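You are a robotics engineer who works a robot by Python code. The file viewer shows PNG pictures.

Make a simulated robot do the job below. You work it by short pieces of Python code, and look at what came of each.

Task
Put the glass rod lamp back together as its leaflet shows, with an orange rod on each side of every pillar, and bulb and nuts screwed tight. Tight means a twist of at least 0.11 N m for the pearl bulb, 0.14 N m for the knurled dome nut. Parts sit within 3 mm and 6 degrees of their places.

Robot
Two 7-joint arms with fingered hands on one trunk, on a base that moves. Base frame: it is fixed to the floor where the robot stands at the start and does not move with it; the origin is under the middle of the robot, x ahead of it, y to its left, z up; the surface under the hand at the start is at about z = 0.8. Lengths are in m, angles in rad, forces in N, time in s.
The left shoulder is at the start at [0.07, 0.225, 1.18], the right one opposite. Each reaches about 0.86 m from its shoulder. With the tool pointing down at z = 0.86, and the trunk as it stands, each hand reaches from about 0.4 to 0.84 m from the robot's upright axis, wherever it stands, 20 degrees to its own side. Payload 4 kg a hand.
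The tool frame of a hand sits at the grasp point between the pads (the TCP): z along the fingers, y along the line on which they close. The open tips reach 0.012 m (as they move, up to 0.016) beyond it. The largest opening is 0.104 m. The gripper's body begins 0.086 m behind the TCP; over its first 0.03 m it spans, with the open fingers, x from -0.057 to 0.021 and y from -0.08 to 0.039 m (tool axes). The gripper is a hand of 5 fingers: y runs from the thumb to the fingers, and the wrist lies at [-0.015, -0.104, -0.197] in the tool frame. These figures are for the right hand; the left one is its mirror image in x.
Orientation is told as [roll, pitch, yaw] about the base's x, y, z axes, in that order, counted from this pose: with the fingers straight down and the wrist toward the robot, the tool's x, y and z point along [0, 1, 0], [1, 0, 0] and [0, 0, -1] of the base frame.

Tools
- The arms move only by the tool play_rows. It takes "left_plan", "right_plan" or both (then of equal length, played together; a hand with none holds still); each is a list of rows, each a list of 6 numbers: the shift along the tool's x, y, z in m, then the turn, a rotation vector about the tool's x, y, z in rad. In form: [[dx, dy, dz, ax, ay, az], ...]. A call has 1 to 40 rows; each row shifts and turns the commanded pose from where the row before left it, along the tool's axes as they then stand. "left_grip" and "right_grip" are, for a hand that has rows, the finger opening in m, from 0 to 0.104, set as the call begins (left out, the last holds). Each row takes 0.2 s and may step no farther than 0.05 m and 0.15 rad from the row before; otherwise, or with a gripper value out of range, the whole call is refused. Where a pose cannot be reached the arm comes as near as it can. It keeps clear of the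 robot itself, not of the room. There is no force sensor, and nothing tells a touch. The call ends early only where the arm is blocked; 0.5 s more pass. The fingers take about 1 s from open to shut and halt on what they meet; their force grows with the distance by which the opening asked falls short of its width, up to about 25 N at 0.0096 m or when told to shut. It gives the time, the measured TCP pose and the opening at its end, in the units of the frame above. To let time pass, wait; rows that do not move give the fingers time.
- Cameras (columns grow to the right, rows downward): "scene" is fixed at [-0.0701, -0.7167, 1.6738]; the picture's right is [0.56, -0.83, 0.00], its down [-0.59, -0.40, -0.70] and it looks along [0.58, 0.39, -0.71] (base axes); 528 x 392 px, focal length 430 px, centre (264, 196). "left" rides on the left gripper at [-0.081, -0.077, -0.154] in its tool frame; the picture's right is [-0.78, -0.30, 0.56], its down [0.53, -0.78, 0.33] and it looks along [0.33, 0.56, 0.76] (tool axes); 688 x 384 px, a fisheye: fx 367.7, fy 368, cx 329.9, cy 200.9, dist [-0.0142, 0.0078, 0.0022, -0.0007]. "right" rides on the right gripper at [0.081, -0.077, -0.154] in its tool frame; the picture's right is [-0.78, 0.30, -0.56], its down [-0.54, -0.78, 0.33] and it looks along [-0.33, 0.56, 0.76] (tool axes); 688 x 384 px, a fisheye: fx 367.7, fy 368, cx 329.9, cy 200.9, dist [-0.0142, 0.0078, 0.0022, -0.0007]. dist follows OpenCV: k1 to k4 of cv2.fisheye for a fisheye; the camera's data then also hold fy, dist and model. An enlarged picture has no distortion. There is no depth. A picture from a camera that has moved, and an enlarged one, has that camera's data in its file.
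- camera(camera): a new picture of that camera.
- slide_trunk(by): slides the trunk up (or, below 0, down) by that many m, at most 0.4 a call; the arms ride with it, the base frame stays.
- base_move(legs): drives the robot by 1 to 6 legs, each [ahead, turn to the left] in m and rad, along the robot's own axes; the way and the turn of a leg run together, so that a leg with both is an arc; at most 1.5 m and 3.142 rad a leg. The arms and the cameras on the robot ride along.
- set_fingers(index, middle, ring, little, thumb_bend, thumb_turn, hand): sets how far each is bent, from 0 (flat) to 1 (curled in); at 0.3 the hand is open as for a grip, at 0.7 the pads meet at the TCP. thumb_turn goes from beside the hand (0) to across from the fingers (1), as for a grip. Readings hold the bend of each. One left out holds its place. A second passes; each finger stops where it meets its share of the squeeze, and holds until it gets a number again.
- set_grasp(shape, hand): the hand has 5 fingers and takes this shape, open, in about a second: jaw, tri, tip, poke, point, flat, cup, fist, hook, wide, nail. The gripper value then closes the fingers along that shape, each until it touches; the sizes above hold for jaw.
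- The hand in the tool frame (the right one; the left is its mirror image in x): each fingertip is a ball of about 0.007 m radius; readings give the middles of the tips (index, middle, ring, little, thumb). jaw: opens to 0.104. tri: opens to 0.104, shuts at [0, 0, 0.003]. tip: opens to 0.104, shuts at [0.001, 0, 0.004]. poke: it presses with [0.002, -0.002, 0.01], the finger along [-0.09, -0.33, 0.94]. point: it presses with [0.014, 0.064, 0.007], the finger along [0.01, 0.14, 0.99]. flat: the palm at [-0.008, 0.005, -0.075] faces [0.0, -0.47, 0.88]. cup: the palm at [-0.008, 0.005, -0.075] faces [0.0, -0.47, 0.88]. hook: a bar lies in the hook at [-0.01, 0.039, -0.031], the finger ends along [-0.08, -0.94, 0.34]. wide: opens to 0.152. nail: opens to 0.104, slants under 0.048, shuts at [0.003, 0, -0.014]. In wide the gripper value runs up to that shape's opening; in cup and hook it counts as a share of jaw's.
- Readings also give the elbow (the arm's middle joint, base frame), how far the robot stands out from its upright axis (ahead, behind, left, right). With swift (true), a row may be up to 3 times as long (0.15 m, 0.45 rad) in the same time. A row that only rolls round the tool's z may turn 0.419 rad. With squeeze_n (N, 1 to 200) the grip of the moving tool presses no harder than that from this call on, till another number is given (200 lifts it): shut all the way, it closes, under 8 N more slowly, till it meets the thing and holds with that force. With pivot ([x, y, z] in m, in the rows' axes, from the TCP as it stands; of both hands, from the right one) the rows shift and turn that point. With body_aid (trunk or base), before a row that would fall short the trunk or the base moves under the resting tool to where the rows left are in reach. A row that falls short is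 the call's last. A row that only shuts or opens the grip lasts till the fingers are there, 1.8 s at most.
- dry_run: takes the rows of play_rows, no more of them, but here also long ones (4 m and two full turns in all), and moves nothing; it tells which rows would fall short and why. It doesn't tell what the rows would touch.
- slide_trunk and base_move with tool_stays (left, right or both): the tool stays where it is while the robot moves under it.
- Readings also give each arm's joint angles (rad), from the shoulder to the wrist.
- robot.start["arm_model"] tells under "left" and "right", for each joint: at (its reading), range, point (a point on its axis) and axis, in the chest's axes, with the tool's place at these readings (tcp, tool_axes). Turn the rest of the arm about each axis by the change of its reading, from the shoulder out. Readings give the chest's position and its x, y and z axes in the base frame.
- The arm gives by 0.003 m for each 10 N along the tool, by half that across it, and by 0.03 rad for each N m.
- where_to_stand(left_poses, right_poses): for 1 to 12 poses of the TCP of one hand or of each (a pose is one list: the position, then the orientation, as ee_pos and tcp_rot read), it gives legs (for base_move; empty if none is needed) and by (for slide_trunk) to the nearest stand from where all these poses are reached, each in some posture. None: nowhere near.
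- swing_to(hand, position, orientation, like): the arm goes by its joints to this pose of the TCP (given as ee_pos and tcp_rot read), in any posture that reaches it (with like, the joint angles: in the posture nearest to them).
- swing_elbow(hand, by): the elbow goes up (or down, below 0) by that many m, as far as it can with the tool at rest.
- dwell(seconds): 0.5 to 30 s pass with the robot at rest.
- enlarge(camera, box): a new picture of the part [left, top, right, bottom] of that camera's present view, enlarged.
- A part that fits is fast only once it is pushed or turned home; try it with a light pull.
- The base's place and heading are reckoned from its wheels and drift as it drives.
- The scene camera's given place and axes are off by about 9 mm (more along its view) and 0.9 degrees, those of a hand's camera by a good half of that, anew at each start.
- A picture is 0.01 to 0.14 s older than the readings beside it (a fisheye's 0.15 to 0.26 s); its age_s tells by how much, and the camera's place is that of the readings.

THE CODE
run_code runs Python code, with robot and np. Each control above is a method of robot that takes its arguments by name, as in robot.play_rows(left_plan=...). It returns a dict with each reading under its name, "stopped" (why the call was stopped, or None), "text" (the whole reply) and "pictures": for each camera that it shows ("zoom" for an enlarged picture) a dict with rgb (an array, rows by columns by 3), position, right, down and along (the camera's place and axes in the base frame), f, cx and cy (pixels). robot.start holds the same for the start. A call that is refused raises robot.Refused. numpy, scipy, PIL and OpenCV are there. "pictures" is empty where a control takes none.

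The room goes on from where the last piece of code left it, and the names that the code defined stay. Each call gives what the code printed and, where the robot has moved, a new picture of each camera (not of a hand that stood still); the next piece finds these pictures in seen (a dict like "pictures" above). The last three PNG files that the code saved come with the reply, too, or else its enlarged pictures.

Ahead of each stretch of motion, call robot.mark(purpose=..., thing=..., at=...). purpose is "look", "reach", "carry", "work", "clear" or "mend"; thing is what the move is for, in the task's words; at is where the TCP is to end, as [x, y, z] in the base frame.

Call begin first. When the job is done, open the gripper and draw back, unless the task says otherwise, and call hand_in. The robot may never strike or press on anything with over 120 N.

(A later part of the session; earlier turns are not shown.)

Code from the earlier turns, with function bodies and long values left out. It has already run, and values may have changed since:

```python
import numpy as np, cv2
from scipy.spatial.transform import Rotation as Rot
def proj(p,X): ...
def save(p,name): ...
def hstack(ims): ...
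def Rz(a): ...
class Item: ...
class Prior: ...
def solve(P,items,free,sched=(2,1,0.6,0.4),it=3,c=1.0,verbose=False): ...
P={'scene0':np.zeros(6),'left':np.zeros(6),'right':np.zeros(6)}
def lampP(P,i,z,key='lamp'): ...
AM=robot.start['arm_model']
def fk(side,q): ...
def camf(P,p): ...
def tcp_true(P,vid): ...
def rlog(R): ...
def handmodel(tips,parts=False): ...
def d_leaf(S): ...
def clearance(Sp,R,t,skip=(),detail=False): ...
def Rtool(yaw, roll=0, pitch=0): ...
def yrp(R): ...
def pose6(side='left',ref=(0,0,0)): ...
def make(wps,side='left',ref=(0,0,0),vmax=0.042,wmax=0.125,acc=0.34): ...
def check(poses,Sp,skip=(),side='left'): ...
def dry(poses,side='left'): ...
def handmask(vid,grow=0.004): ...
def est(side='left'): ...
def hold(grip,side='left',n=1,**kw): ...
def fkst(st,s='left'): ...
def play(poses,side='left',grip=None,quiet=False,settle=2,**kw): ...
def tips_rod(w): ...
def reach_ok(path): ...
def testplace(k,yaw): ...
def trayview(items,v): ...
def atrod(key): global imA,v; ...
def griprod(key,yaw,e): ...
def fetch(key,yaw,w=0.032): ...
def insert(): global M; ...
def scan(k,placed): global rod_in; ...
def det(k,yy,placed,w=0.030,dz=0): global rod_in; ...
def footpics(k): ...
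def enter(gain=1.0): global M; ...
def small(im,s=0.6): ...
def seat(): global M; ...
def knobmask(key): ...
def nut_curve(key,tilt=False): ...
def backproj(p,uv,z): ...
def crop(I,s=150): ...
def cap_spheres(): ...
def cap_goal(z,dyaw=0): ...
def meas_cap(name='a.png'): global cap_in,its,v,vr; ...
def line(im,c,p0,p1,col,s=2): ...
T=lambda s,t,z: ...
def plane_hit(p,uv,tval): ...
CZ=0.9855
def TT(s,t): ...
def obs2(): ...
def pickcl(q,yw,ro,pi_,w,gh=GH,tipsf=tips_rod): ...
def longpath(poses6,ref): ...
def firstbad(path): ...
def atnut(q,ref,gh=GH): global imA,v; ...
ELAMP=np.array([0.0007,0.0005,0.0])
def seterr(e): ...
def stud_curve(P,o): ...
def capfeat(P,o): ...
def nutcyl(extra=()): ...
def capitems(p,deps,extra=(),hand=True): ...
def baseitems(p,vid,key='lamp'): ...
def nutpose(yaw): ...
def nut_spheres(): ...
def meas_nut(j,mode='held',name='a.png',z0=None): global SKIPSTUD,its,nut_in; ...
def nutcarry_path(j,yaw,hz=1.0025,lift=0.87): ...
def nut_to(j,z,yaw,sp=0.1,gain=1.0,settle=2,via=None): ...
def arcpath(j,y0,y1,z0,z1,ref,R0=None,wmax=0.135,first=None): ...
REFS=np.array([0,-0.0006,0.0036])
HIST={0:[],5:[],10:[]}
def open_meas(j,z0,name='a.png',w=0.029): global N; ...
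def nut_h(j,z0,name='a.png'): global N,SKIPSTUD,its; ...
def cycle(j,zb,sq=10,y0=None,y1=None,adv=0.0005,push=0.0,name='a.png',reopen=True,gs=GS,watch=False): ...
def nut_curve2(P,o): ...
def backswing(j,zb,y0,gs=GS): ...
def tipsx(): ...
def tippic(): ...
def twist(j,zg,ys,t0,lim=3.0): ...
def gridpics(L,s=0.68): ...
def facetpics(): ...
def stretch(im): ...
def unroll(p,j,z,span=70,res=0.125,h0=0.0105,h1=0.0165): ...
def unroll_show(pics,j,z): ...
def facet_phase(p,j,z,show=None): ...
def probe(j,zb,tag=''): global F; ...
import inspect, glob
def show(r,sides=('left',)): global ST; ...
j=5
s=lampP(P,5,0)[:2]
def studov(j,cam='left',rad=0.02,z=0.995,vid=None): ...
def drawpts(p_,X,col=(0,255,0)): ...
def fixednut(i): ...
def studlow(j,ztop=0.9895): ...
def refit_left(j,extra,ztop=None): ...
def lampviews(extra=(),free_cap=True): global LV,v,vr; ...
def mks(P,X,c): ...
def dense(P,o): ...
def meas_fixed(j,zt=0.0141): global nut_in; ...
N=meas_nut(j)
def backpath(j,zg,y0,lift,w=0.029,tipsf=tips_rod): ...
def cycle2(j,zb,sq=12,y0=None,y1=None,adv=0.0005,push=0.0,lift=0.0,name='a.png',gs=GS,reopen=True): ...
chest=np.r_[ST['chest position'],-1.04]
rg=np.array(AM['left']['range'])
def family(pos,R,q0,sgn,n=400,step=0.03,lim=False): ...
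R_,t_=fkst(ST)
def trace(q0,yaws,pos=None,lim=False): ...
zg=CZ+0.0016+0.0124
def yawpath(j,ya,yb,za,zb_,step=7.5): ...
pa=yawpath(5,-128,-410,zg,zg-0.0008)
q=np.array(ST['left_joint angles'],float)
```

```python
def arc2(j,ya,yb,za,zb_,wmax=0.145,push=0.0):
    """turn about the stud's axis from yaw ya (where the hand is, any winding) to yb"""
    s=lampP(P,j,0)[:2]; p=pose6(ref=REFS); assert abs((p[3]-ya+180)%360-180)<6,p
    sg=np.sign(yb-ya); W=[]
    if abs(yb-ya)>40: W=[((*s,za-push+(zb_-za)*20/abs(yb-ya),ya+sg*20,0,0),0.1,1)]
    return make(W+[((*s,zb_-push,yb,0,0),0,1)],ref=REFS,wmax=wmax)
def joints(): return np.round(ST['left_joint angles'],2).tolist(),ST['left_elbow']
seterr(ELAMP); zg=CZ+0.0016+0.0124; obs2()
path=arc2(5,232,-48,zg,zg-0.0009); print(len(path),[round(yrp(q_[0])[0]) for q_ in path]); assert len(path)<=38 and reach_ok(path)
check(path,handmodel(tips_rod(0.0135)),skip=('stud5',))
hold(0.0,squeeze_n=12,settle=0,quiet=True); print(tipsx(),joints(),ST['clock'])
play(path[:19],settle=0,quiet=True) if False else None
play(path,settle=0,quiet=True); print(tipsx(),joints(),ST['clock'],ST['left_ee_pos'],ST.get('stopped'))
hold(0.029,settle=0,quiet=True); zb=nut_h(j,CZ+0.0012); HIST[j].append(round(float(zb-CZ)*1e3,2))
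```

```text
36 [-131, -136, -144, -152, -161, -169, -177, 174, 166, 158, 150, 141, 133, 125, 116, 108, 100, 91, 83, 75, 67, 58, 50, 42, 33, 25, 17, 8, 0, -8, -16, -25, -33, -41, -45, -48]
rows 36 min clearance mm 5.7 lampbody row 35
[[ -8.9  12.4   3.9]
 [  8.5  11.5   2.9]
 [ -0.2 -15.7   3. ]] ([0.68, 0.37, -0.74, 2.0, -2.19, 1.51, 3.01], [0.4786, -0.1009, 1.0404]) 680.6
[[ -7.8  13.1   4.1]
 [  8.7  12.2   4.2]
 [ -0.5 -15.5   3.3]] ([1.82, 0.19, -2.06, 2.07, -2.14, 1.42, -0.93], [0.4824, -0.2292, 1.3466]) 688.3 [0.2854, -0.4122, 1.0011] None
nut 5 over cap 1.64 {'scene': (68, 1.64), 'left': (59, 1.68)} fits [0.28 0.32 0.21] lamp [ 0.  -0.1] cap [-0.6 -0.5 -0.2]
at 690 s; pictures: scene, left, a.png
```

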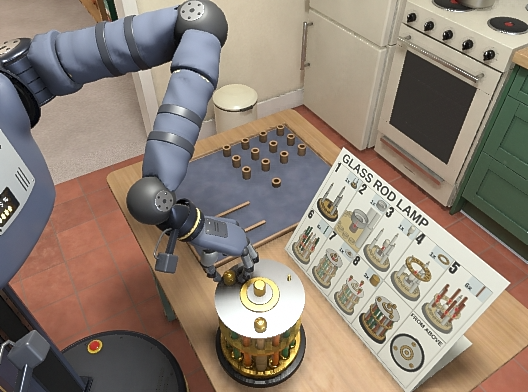

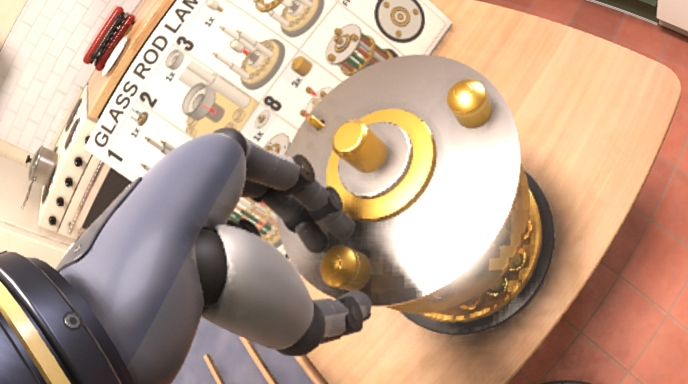

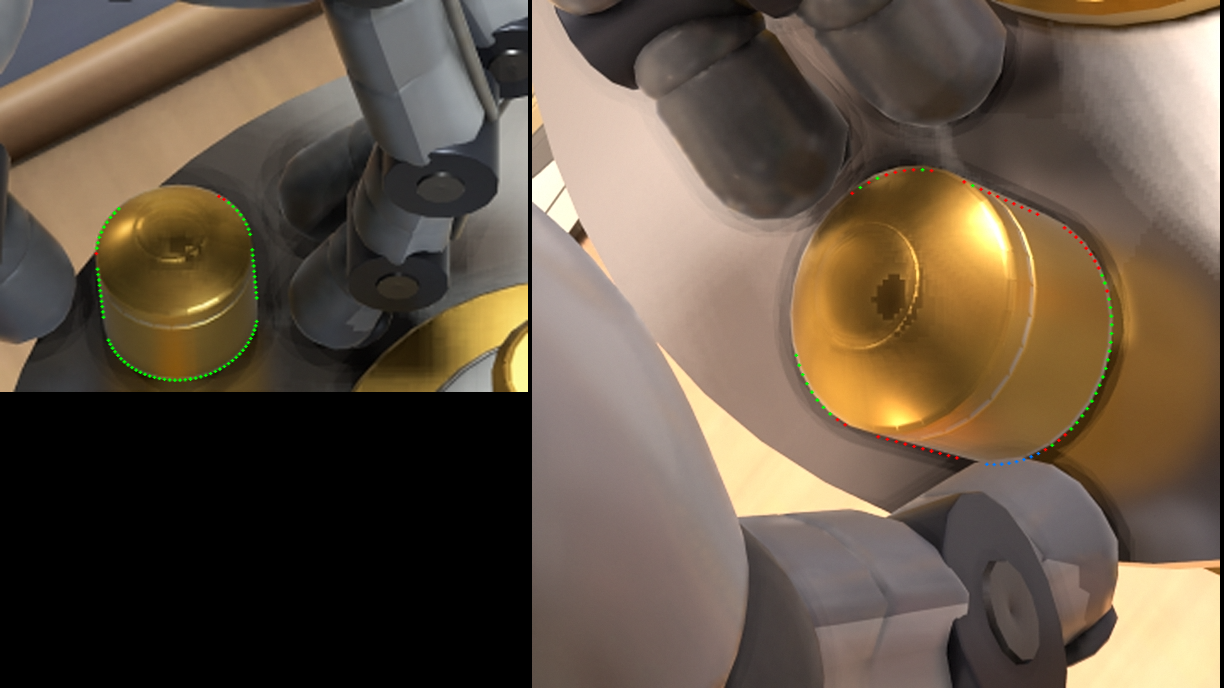

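```python
def pathturn(path):
    R0=est()[0]; tot=0
    for R,_ in path: tot+=rlog(R@R0.T)[2]; R0=R
    return np.degrees(tot)
def cycle3(j,zb,yfrom,y0,y1,sq=12,push=0.0,gs=0.0124,name='a.png',reopen=True,mincl=0.0008):
    """open hand at yfrom: swing back to y0, grip, turn clockwise to y1, open"""
    seterr(ELAMP); zg=max(zb,CZ)+gs; obs2(); z_=pose6(ref=REFS)[2]
    path=arc2(j,yfrom,y0,zg,zg); assert abs(pathturn(path)-(y0-yfrom))<6 and len(path)<=40
    cl=np.array([clearance(handmodel(tips_rod(0.029)),*q_,skip=('stud%d'%j,))[0] for q_ in path]); assert cl[1:].min()>mincl and reach_ok(path),(cl*1e3).round(1)
    play(path,settle=0,quiet=True); assert not ST.get('stopped'); jb=joints()
    if y1 is None: return zg
    path=arc2(j,y0,y1,zg,zg-(y0-y1)/360*0.001-0.0001,push=push); assert abs(pathturn(path)-(y1-y0))<6 and len(path)<=40 and reach_ok(path)
    hold(0.0,squeeze_n=sq,settle=0,quiet=True); t0=tipsx()
    play(path,settle=0,quiet=True); assert not ST.get('stopped'); t1=tipsx()
    print('tips x',t0[:,0],'->',t1[:,0],'y',t1[:,1],'z',t1[:,2],'yaw',round(np.degrees(ST['left_tcp_rot'][2]),1),'pos',ST['left_ee_pos'],'clock',ST['clock'],'joints at start',jb[0])
    if not reopen: return zg
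    hold(0.029,settle=0,quiet=True); z=nut_h(j,zb-(y0-y1)/360*0.001,name=None); HIST[j].append(round(float(z-CZ)*1e3,2)); save(small(N['im']),name); return z
obs2(); print([(int(y_),float(round(clearance(handmodel(tips_rod(0.029)),Rtool(y_),np.r_[s,CZ+0.0124]-Rtool(y_)@REFS,skip=('stud5',))[0]*1e3,1))) for y_ in range(-45,230,15)])
zb=cycle3(5,zb,-48,210,-45)
```

```text
[(-45, 2.2), (-30, 5.0), (-15, 5.0), (0, 5.0), (15, 5.0), (30, 5.0), (45, 5.0), (60, 5.0), (75, 4.7), (90, 3.4), (105, 3.6), (120, 5.0), (135, 5.0), (150, 5.0), (165, 5.0), (180, 5.0), (195, 5.0), (210, 5.0), (225, 4.3)]
tips x [-8.9  9.3  0. ] -> [-9.1  7.9  0.5] y [ 12.2  14.  -15.1] z [3.9 4.1 2.2] yaw -44.8 pos [0.2847, -0.4128, 1.0016] clock 705.4 joints at start [1.83, 0.5, -2.13, 1.86, -1.07, 0.5, 2.54]
nut 5 over cap 0.96 {'scene': (70, 0.96), 'left': (77, 1.16)} fits [0.27 0.28 0.24] lamp [ 0.1 -0.1] cap [-0.6 -0.5 -0.2]
at 707 s; pictures: scene, a.png
```

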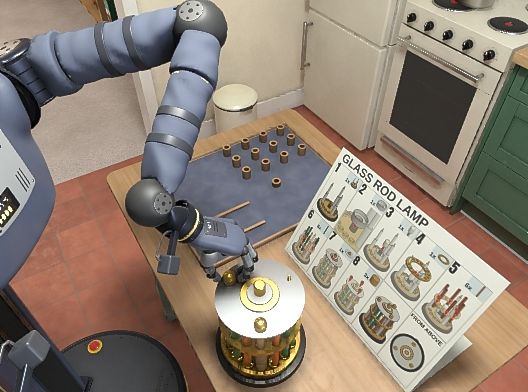

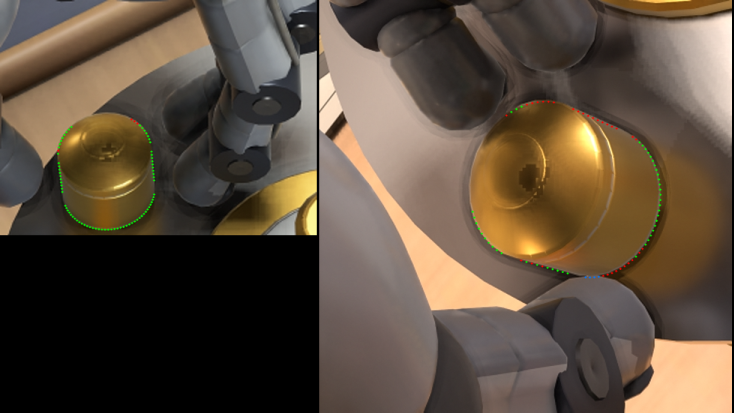

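```python
zb=cycle3(5,zb,-45,210,-42); print(HIST[5])
```

```text
tips x [-9.6  9.   0.4] -> [-9.2  8.9 -0.7] y [ 13.1  12.7 -15.8] z [4.5 4.4 2.5] yaw -42.2 pos [0.2867, -0.412, 1.002] clock 722.1 joints at start [1.76, 0.53, -2.04, 1.85, -1.16, 0.57, 2.59]
nut 5 over cap 0.35 {'scene': (71, 0.35), 'left': (73, 0.31)} fits [0.28 0.32 0.27] lamp [ 0.1 -0.1] cap [-0.6 -0.5 -0.2]
[2.83, 2.51, 2.04, 2.37, 1.64, 0.96, 0.35]
at 724 s; pictures: scene, left, a.png
```

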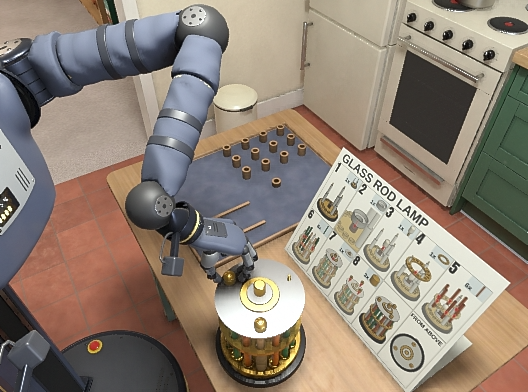

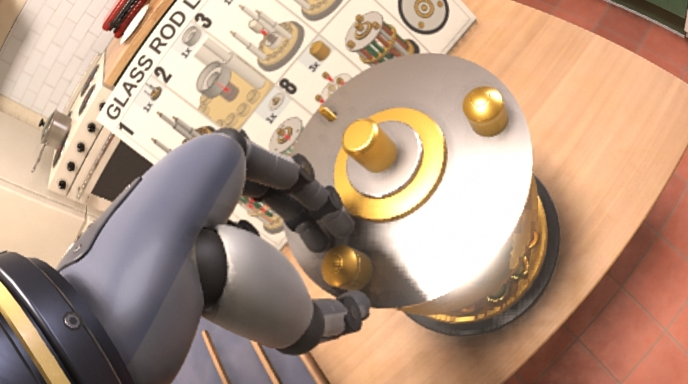

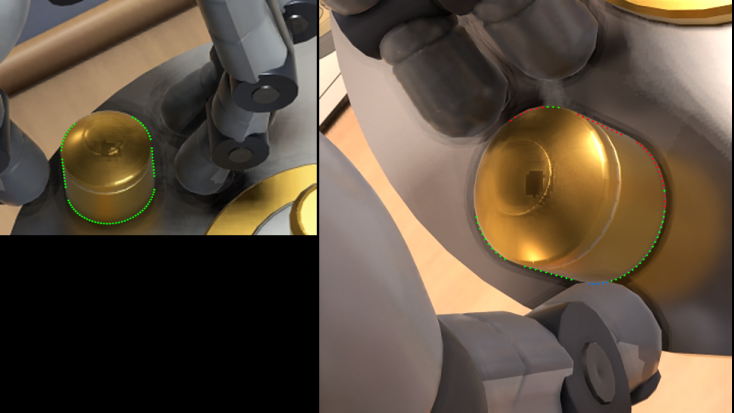

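```python
zg=cycle3(5,zb,-42,210,None,gs=0.0124)
hold(0.0,squeeze_n=10,settle=0,quiet=True); t0=tipsx(); print(t0[:,0],t0[:,1]); yc=210
def rundown(j,zg,yc,ys,t0,lim=2.6):
    for y_ in ys:
        path=arc2(j,yc,y_,zg,zg-(yc-y_)/360*0.001); assert abs(pathturn(path)-(y_-yc))<4 and reach_ok(path)
        play(path,settle=0,quiet=True); zg-=(yc-y_)/360*0.001; yc=y_; t1=tipsx(); d_=t1[:,0]-t0[:,0]; bend=0.5*(d_[0]+d_[1])-d_[2]
        print('yaw',y_,'tips x',t1[:,0],'bend',round(bend,1),'y',t1[:,1],'z',t1[:,2],ST['left_ee_pos'],ST['clock'])
        if abs(bend)>lim or abs(t1[2,0])>2.2 or ST.get('stopped'): return zg,yc,True
    return zg,yc,False
zg,yc,stall=rundown(5,zg,yc,(120,75,35,-5,-42),t0); print(stall)
TP=[]; pr_=probe(5,CZ-0.0002); save(hstack([p_['rgb'] for p_ in F]),'a.png')
```

```text
[-9.5  7.9  0.1] [ 12.2  12.5 -16.6]
yaw 120 tips x [-9.2  8.5  0.1] bend 0.5 y [ 11.6  11.8 -16.6] z [4.3 4.1 3.1] [0.2853, -0.4116, 1.001] 735.2
yaw 75 tips x [-9.2  8.8  0.1] bend 0.6 y [ 11.6  11.8 -16.6] z [4.3 4.1 3.1] [0.286, -0.4125, 1.0016] 737.1
yaw 35 tips x [-9.2  8.8  1.2] bend -0.5 y [ 11.6  11.8 -16.5] z [4.3 4.1 2.5] [0.2864, -0.4128, 1.0007] 738.9
yaw -5 tips x [-9.1  9.5  1.2] bend -0.1 y [ 11.5  13.  -16.5] z [3.2 4.2 2.5] [0.2858, -0.4137, 1.0002] 741.0
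yaw -42 tips x [-9.   9.1 -0.6] bend 1.5 y [ 10.7  11.6 -16.2] z [4.2 5.  2.4] [0.2854, -0.4137, 1.0001] 742.7
False
 yaw -42.1 facets {'left': (0.6, 0.28, 66), 'scene': (10.4, 0.13, 36)} | hand off (tool) mm [-0.9  0.8  1.7] lag mrad 0.7 | tips x [-9.   9.1 -0.6] y [ 10.7  11.6 -16.2] | lamp [ 0.  -0.1]
at 743 s; pictures: scene, left, a.png
```

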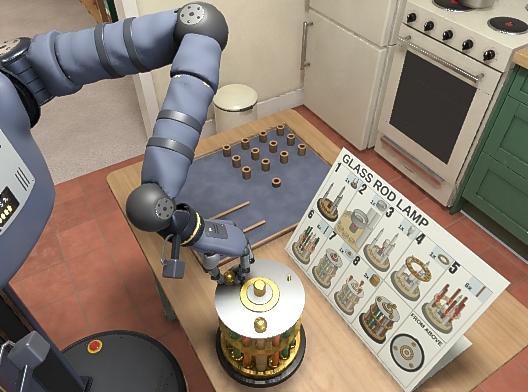

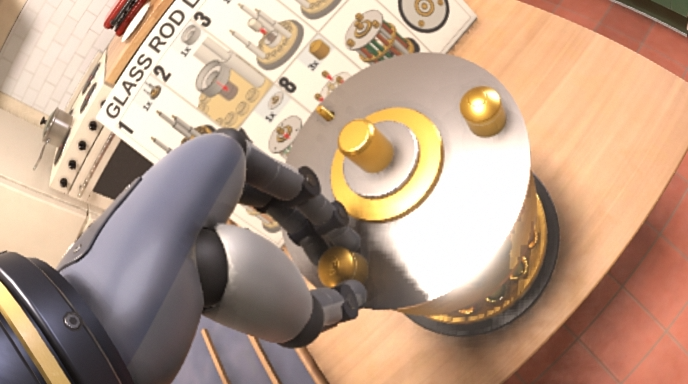

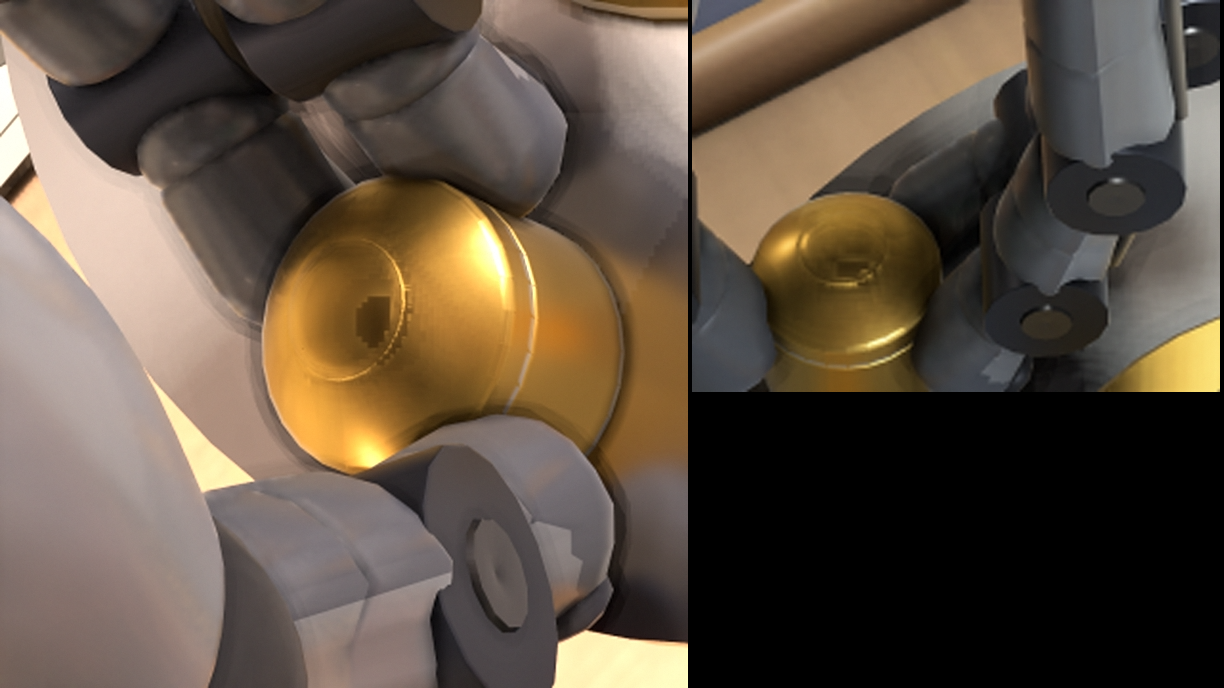

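```python
hold(0.029,settle=0,quiet=True); zb=nut_h(5,CZ-0.0003); HIST[5].append(round(float(zb-CZ)*1e3,2)); print(HIST[5])
pr0=probe(5,zb)
```

```text
nut 5 over cap 0.28 {'scene': (68, 0.28), 'left': (70, -0.18)} fits [0.3  0.27 0.26] lamp [ 0.  -0.1] cap [-0.6 -0.5 -0.2]
[2.83, 2.51, 2.04, 2.37, 1.64, 0.96, 0.35, 0.28]
 yaw -42.1 facets {'left': (12.5, 0.29, 66), 'scene': (12.6, 0.07, 44)} | hand off (tool) mm [-0.3  1.2  0.8] lag mrad 0.5 | tips x [-9.6  9.4 -1. ] y [ 20.6  21.3 -22.7] | lamp [ 0.  -0.1]
at 744 s; pictures: scene, left, a.png
```

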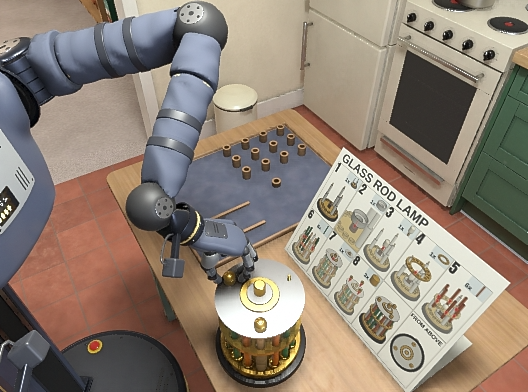

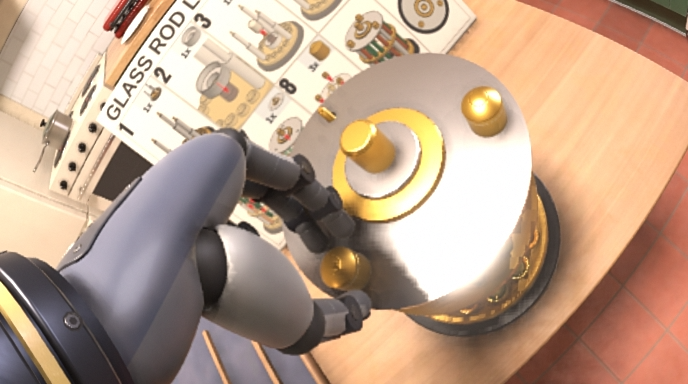

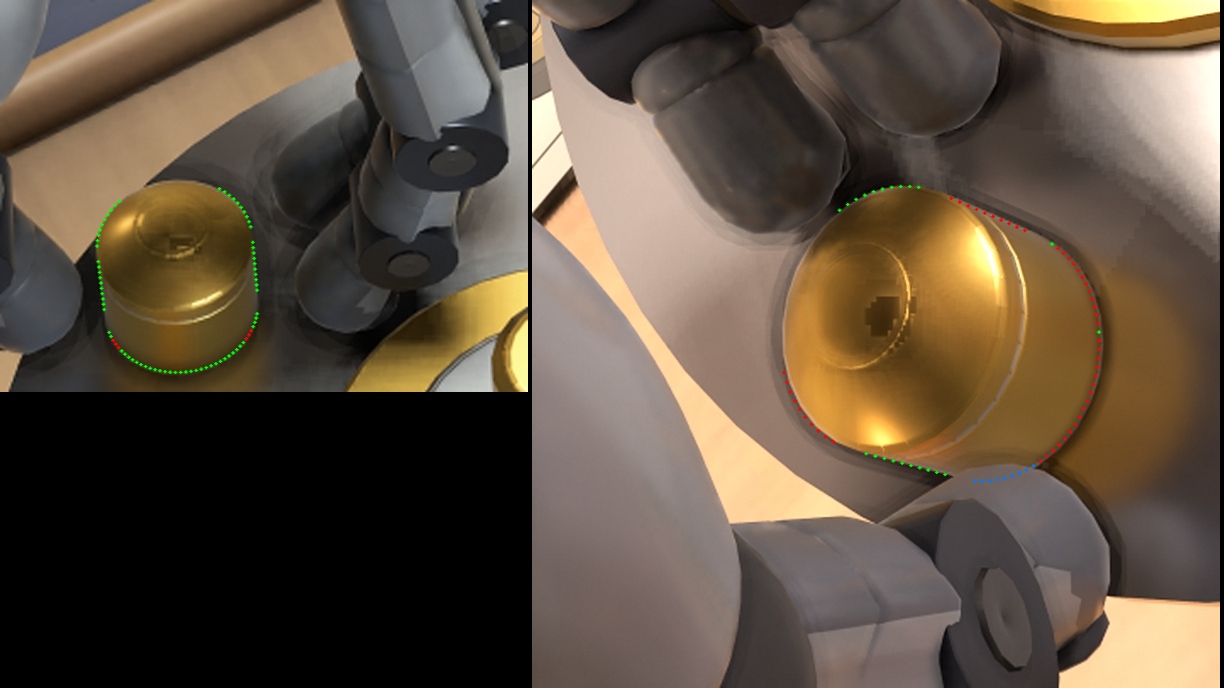

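```python
save(unroll_show(F,5,zb),'a.png'); print([p_['cam'] for p_ in F])
fs=sorted(glob.glob('*_zoom.png'),key=lambda f:int(f.split('_')[0])); print(fs[-3:],len(fs))
```

```text
['left', 'scene']
[] 0
at 744 s; pictures: a.png
```

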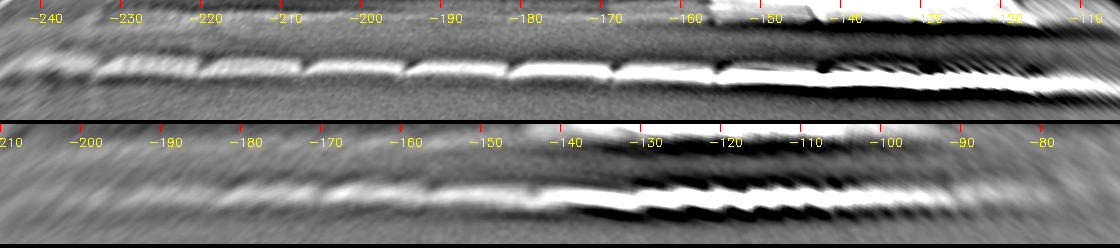

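```python
zg=cycle3(5,CZ,-42,18,None,gs=0.0126)
hold(0.0,squeeze_n=18,settle=0,quiet=True); TP=[]; zbn=CZ-0.0002
p0=probe(5,zbn,'grip'); U=[F[0]]; t0=tipsx(); yc=18
def step(j,y_,tag=''):
    global yc
    path=arc2(j,yc,y_,zg,zg,wmax=0.12); assert abs(pathturn(path)-(y_-yc))<3
    play(path,settle=1,quiet=True); yc=y_; r_=probe(j,zbn,tag); U.append(F[0]); return r_
p1=step(5,13); p2=step(5,8)
save(unroll_show(U,5,zbn),'a.png'); save(hstack(TP) if False else gridpics(TP),'b.png')
```

```text
<string>:28: RuntimeWarning: invalid value encountered in sqrt
grip yaw 17.9 facets {'left': (12.6, 0.17, 76), 'scene': (3.7, 0.04, 33)} | hand off (tool) mm [-1.  -1.2  0.8] lag mrad -0.7 | tips x [-8.9 10.1 -0.5] y [ 11.9  12.4 -14.7] | lamp [ 0.1 -0.1]
 yaw 13.2 facets {'left': (9.5, 0.14, 68), 'scene': (10.8, 0.09, 37)} | hand off (tool) mm [-1.  -0.9  0.6] lag mrad 4.1 | tips x [-9.1  8.6  0.5] y [ 11.2  12.  -16.6] | lamp [ 0.1 -0. ]
 yaw 8.2 facets {'left': (3.7, 0.34, 81), 'scene': (12.6, 0.14, 41)} | hand off (tool) mm [-1.  -0.4  1.2] lag mrad 4.3 | tips x [-9.1  8.6  0.5] y [ 11.2  12.  -16.6] | lamp [ 0.1 -0. ]
at 751 s; pictures: scene, left, a.png, b.png
```

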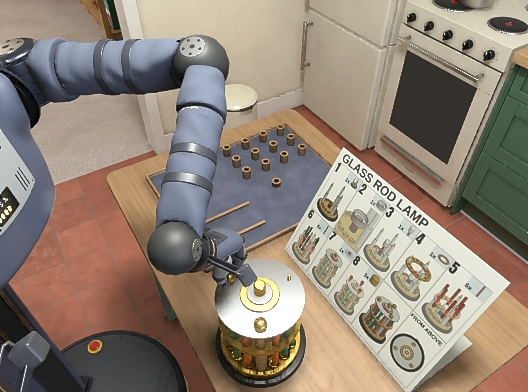

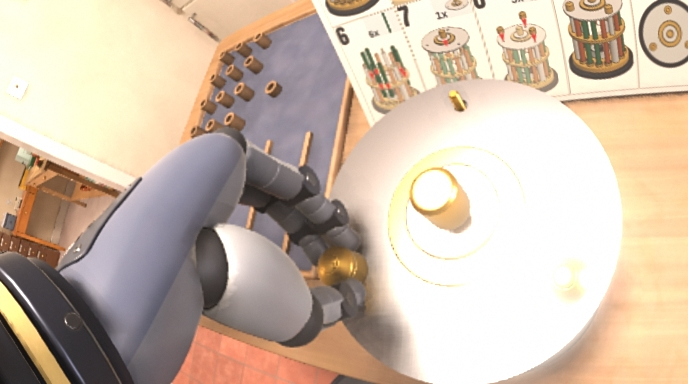

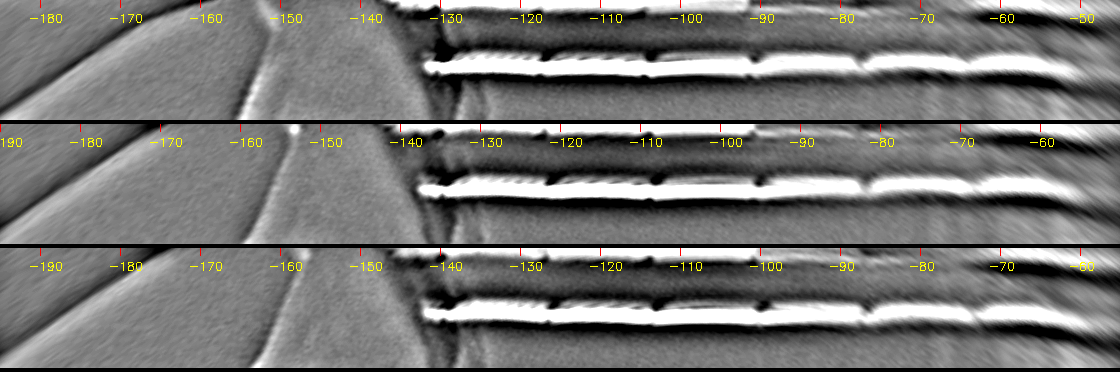

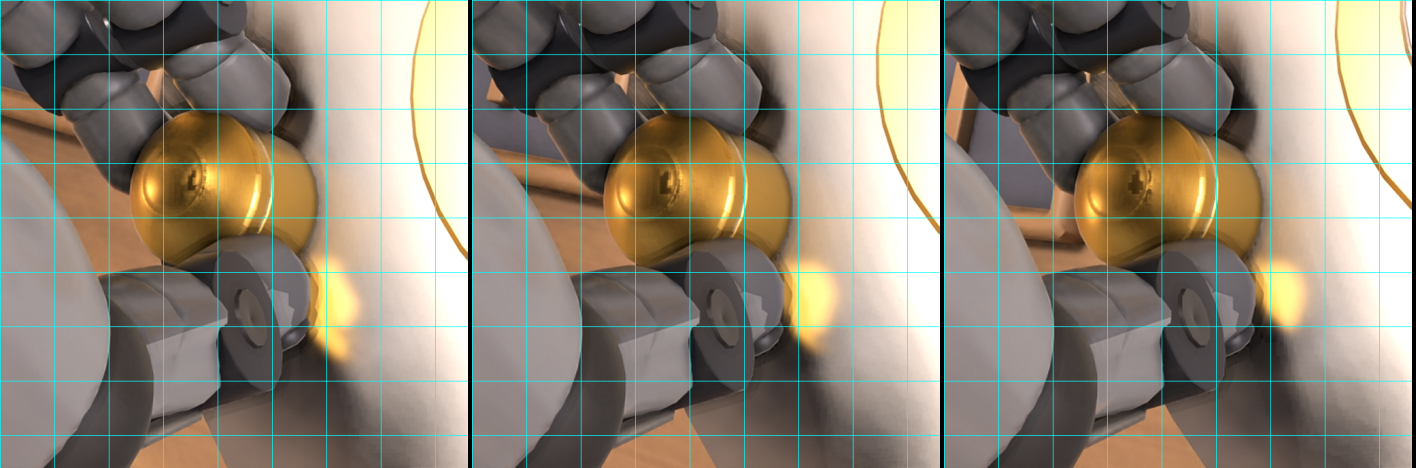

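```python
U=U[-1:]; TP=TP[-1:]; t0=np.array([[-9.1,11.5,4],[9.0,12.2,4],[0.2,-16,3]]); last=p2['ph']['left'][0]
def steps(j,ys,last):
    for y_ in ys:
        d_=y_-yc; r_=step(j,y_); ph=r_['ph']['left'][0]; lag=(ph-last-d_+6.43)%12.857-6.43; last=ph; T=r_['T']; bend=0.5*(T[0,0]+T[1,0])-T[2,0]
        print('   lag deg',round(lag,1),'bend',round(bend,1))
        if abs(lag)>2.2 or abs(bend)>2: break
    return last
last=steps(5,(-9,-26,-43),last)
save(unroll_show(U,5,zbn),'a.png'); save(gridpics(TP),'b.png')
```

```text
yaw -8.9 facets {'left': (10.0, 0.13, 75), 'scene': (2.6, 0.02, 33)} | hand off (tool) mm [-1.3 -0.3  1.4] lag mrad 0.9 | tips x [-8.2  8.6  0.5] y [ 11.5  12.  -16.6] | lamp [ 0.1 -0. ]
   lag deg -2.4 bend -0.3
at 752 s; pictures: scene, left, a.png, b.png
```

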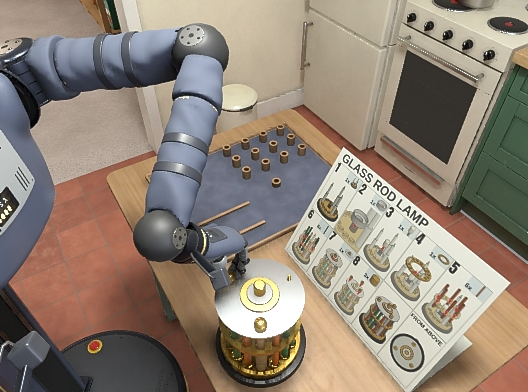

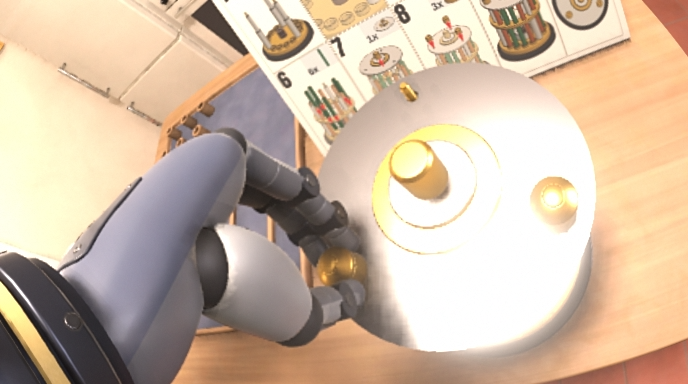

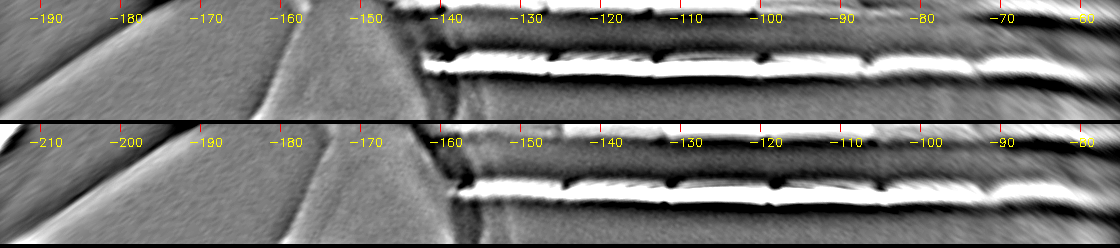

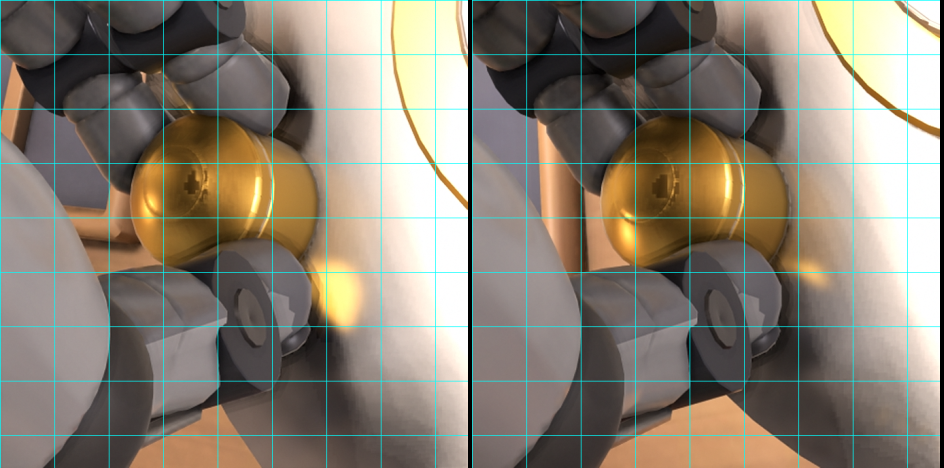

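```python
U=U[-1:]; TP=TP[-1:]
for y_ in (-26,-44):
    r_=step(5,y_); T=r_['T']
    if abs(0.5*(T[0,0]+T[1,0])-T[2,0])>2: break
save(unroll_show(U,5,zbn),'a.png'); save(gridpics(TP),'b.png')
```

```text
yaw -25.8 facets {'left': (8.7, 0.24, 71), 'scene': (0.1, 0.11, 49)} | hand off (tool) mm [-0.7  0.3  1.4] lag mrad 3.4 | tips x [-9.5 10.1 -0.3] y [ 11.   12.5 -14.9] | lamp [ 0.1 -0.1]
 yaw -43.8 facets {'left': (2.5, 0.33, 47), 'scene': (1.6, 0.14, 36)} | hand off (tool) mm [-1.1 -0.2  1.3] lag mrad 4.0 | tips x [-8.7  9.6  0.3] y [ 10.5  11.8 -15.4] | lamp [ 0.  -0.1]
at 755 s; pictures: scene, left, a.png, b.png
```

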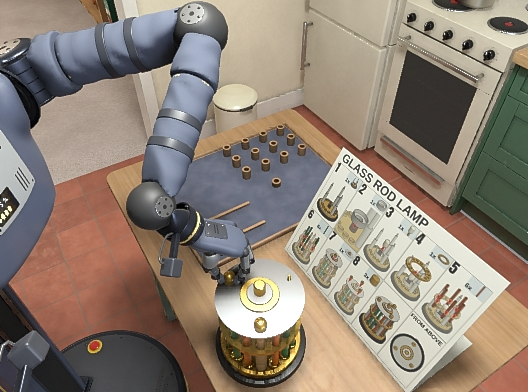

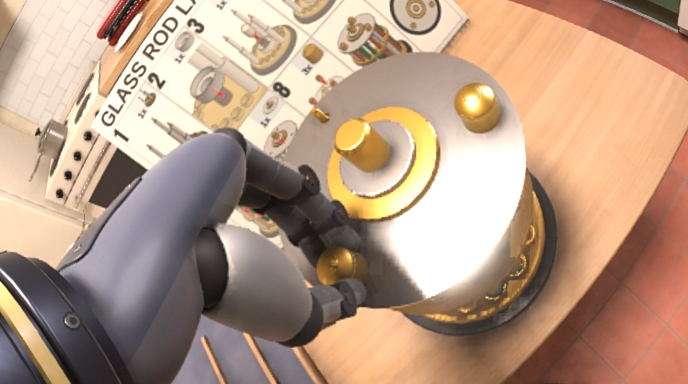

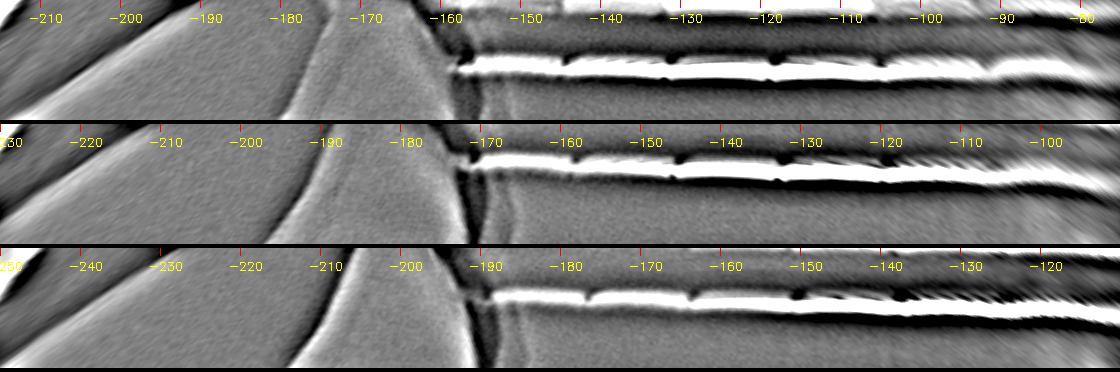

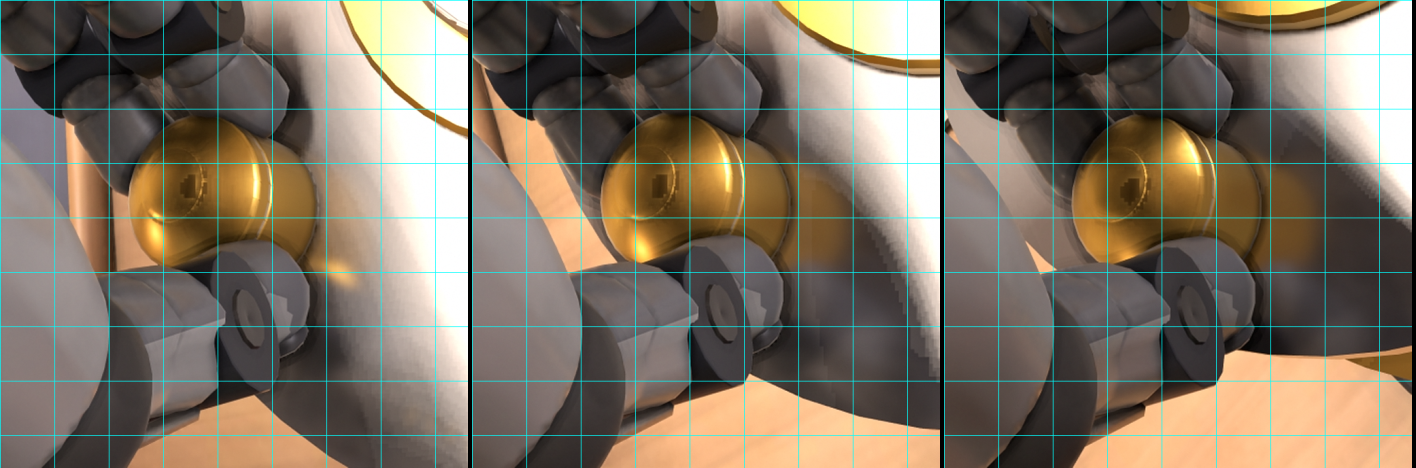

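```python
U=U[-1:]; TP=TP[-1:]; obs2()
print([(y_,[float(round(clearance(handmodel(tips_rod(w_)),Rtool(y_),np.r_[s,zg]-Rtool(y_)@REFS,skip=('stud5',))[0]*1e3,1)) for w_ in (0.0135,0.022,0.026)]) for y_ in range(-50,-130,-10)])
for y_ in (-54,-64,-74):
    r_=step(5,y_); T=r_['T']
    if abs(0.5*(T[0,0]+T[1,0])-T[2,0])>2: break
save(unroll_show(U,5,zbn),'a.png'); save(gridpics(TP),'b.png')
```

```text
[(-50, [5.2, 3.7, 2.5]), (-60, [5.2, 3.3, 2.0]), (-70, [5.2, 3.6, 2.2]), (-80, [5.2, 4.7, 3.1]), (-90, [4.7, 2.4, 1.1]), (-100, [3.8, 1.7, 0.2]), (-110, [5.0, 3.3, 2.0]), (-120, [5.2, 3.7, 2.6])]
 yaw -53.9 facets {'left': (7.9, 0.19, 55), 'scene': (2.3, 0.22, 42)} | hand off (tool) mm [-0.5 -0.3  1.1] lag mrad 2.3 | tips x [-8.6  9.8  0.6] y [ 12.5  11.9 -14.8] | lamp [ 0.1 -0.1]
 yaw -63.7 facets {'left': (1.4, 0.61, 68), 'scene': (11.6, 0.21, 62)} | hand off (tool) mm [0.4 0.6 1.7] lag mrad 7.3 | tips x [-8.4  9.8  0.6] y [ 12.4  11.9 -14.8] | lamp [ 0.1 -0. ]
 yaw -73.8 facets {'left': (10.6, 0.41, 80), 'scene': (1.0, 0.25, 40)} | hand off (tool) mm [ 0.2 -0.6  1.3] lag mrad 3.4 | tips x [-8.4  9.8  0.6] y [ 12.4  11.9 -14.8] | lamp [ 0.1 -0. ]
at 758 s; pictures: scene, left, a.png, b.png
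```

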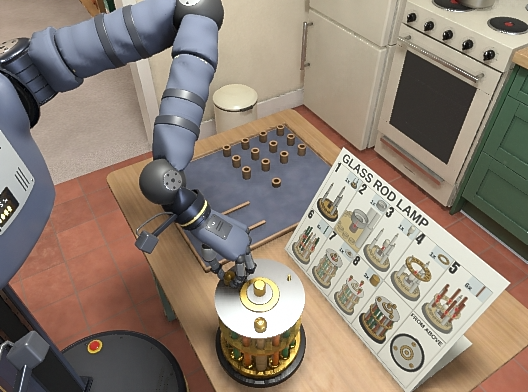

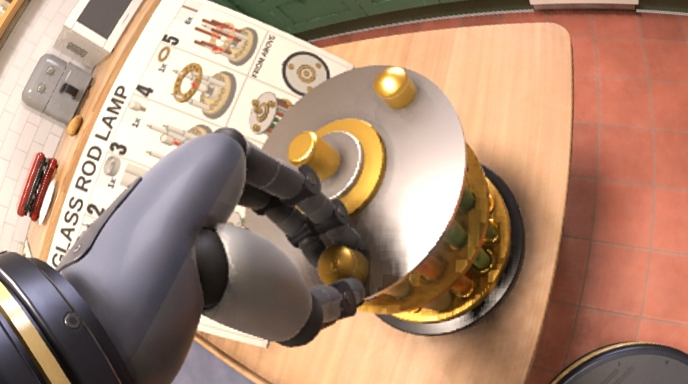

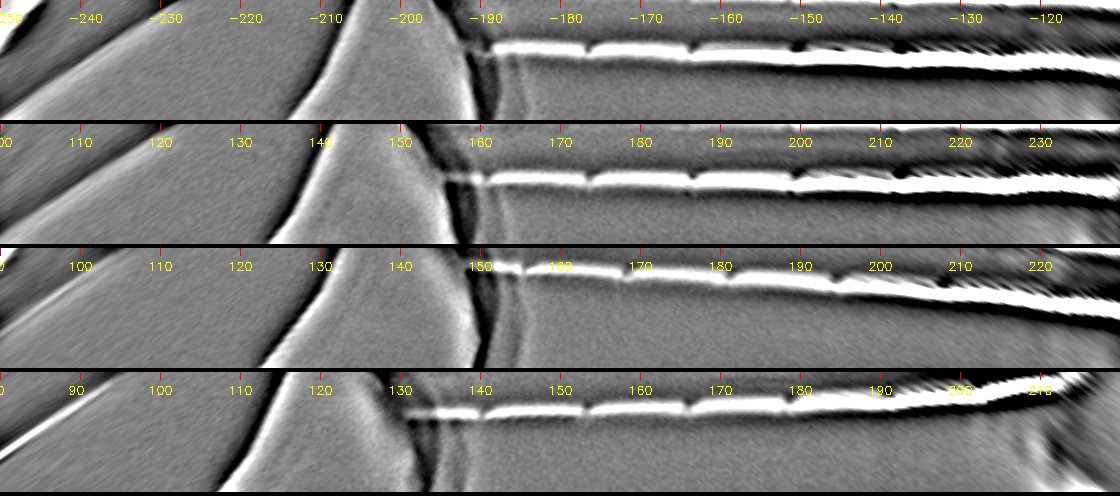

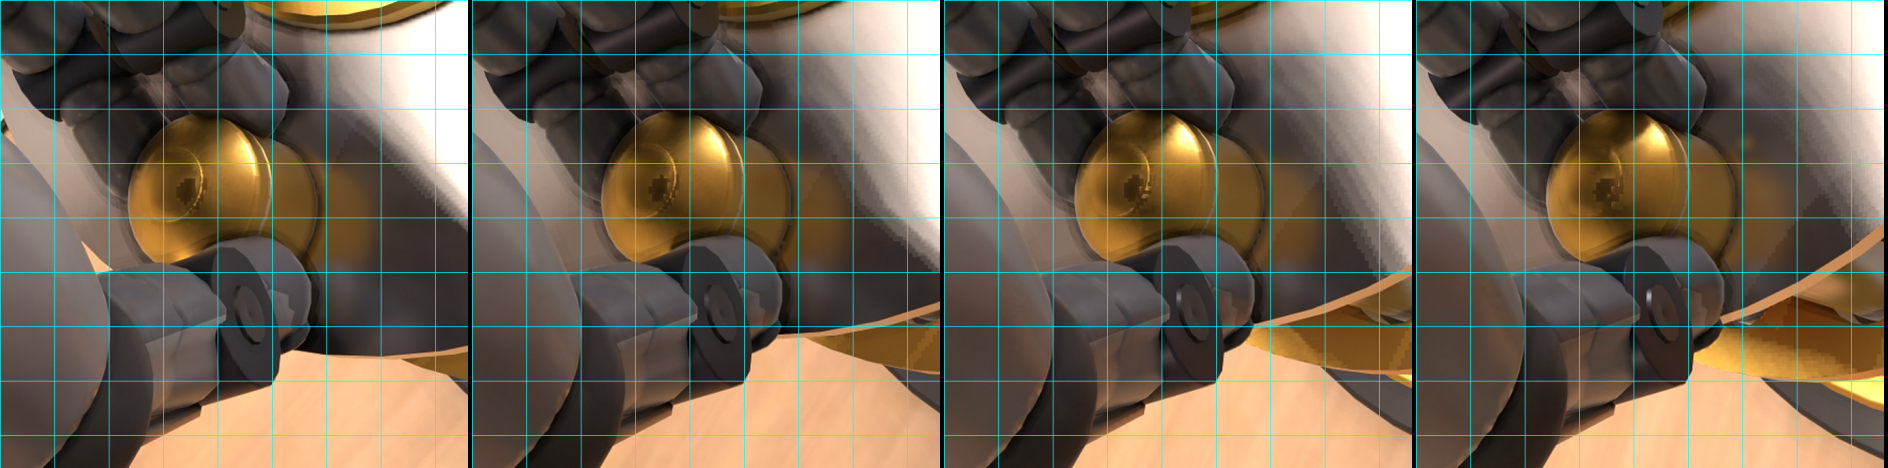

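```python
CEN={}
def unroll(p,j,z,span=70,res=0.125,h0=0.0105,h1=0.0165):
    c=camf(P,p); s=p.get('cen',lampP(P,j,0)[:2]); d=c['position'][:2]-s; a0=np.degrees(np.arctan2(d[1],d[0])); a0=round(a0/5)*5
    A=np.arange(a0-span,a0+span,res); Hh=np.linspace(h1,h0,120); aa,hh=np.meshgrid(np.radians(A),Hh)
    X=np.stack([s[0]+0.0109*np.cos(aa),s[1]+0.0109*np.sin(aa),z+hh],-1).reshape(-1,3); uv=proj(c,X).reshape(*aa.shape,2).astype(np.float32)
    im=cv2.remap(p['rgb'],uv[...,0],uv[...,1],cv2.INTER_CUBIC); return A,im
def centre(p,j,z):
    vid=p['view']; hm=handmask(vid,0.0005); I=Item(p,camf,nut_curve2,['onut'],mask=hm); h0=np.r_[lampP(P,j,0)[:2],z]; best=None
    pri=[Prior(lambda P:(P['onut']-h0)/[0.003,0.003,0.00002],['onut'])]
    for d_ in ((0,0),(1,0),(-1,0),(0,1),(0,-1)):
        P['onut']=h0+np.r_[d_,0]*0.0008; solve(P,[I]+pri,['onut'],sched=(1.0,0.6,0.3),it=2); good=int((abs(I.res(P))<0.1*I.ppm).sum())
        if best is None or good>best[0]: best=(good,P['onut'][:2].copy())
    p['cen']=best[1]; return best[0],((best[1]-h0[:2])*1e3).round(2)
for p_ in U: print(centre(p_,5,zbn),facet_phase(p_,5,zbn+0.0005))
save(unroll_show(U,5,zbn),'a.png')
```

```text
(37, array([ 0.27, -0.06])) (2.2, 0.33, 48)
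(43, array([0.08, 0.06])) (8.1, 0.21, 55)
(39, array([ 0.81, -0.63])) (1.7, 0.2, 46)
(45, array([0.85, 0.13])) (1.8, 0.68, 76)
at 758 s; pictures: a.png
```

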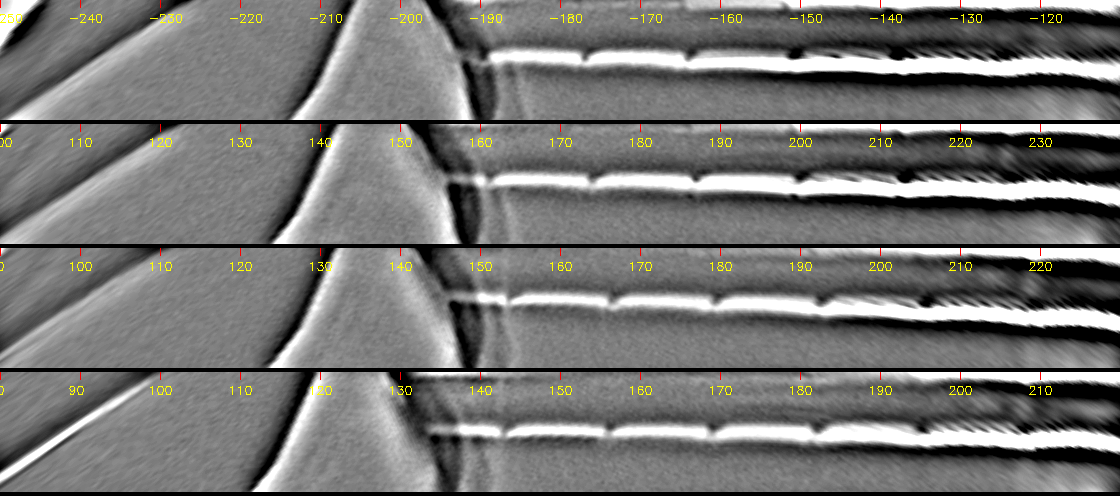

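```python
def centre(p,j,z):
    vid=p['view']; keep=P[vid].copy(); R0,t0_=tcp_true(P,vid); P[vid]=P['left'].copy(); R1,t1_=tcp_true(P,vid)
    h0=R1@(R0.T@(np.r_[lampP(P,j,0)[:2],z]-t0_))+t1_; h0[2]=z
    hm=handmask(vid,0.0005); I=Item(p,camf,nut_curve2,['onut'],mask=hm); best=None
    pri=[Prior(lambda P:(P['onut']-h0)/[0.003,0.003,0.00002],['onut'])]
    for d_ in [(a_,b_) for a_ in (-1,0,1) for b_ in (-1,0,1)]:
        P['onut']=h0+np.r_[d_,0]*0.001
        try: solve(P,[I]+pri,['onut'],sched=(1.0,0.6,0.3),it=2)
        except Exception: continue
        good=int((abs(I.res(P))<0.1*I.ppm).sum())
        if best is None or good>best[0]: best=(good,P['onut'][:2].copy())
    p['cen']=best[1]; return best[0],(R1.T@(np.r_[best[1],z]-t1_)*1e3).round(1)
for p_ in U: print(centre(p_,5,zbn),facet_phase(p_,5,zbn+0.0005))
save(unroll_show(U,5,zbn),'a.png')
```

```text
(40, array([ 0.9, -0.2, 14.2])) (1.9, 0.35, 48)
(30, array([ 0.9,  0.4, 15. ])) (6.9, 0.3, 55)
(38, array([ 0.6,  0.4, 14.9])) (0.6, 0.07, 44)
(50, array([ 0.2,  0. , 13.8])) (1.5, 0.65, 76)
at 758 s; pictures: a.png
```

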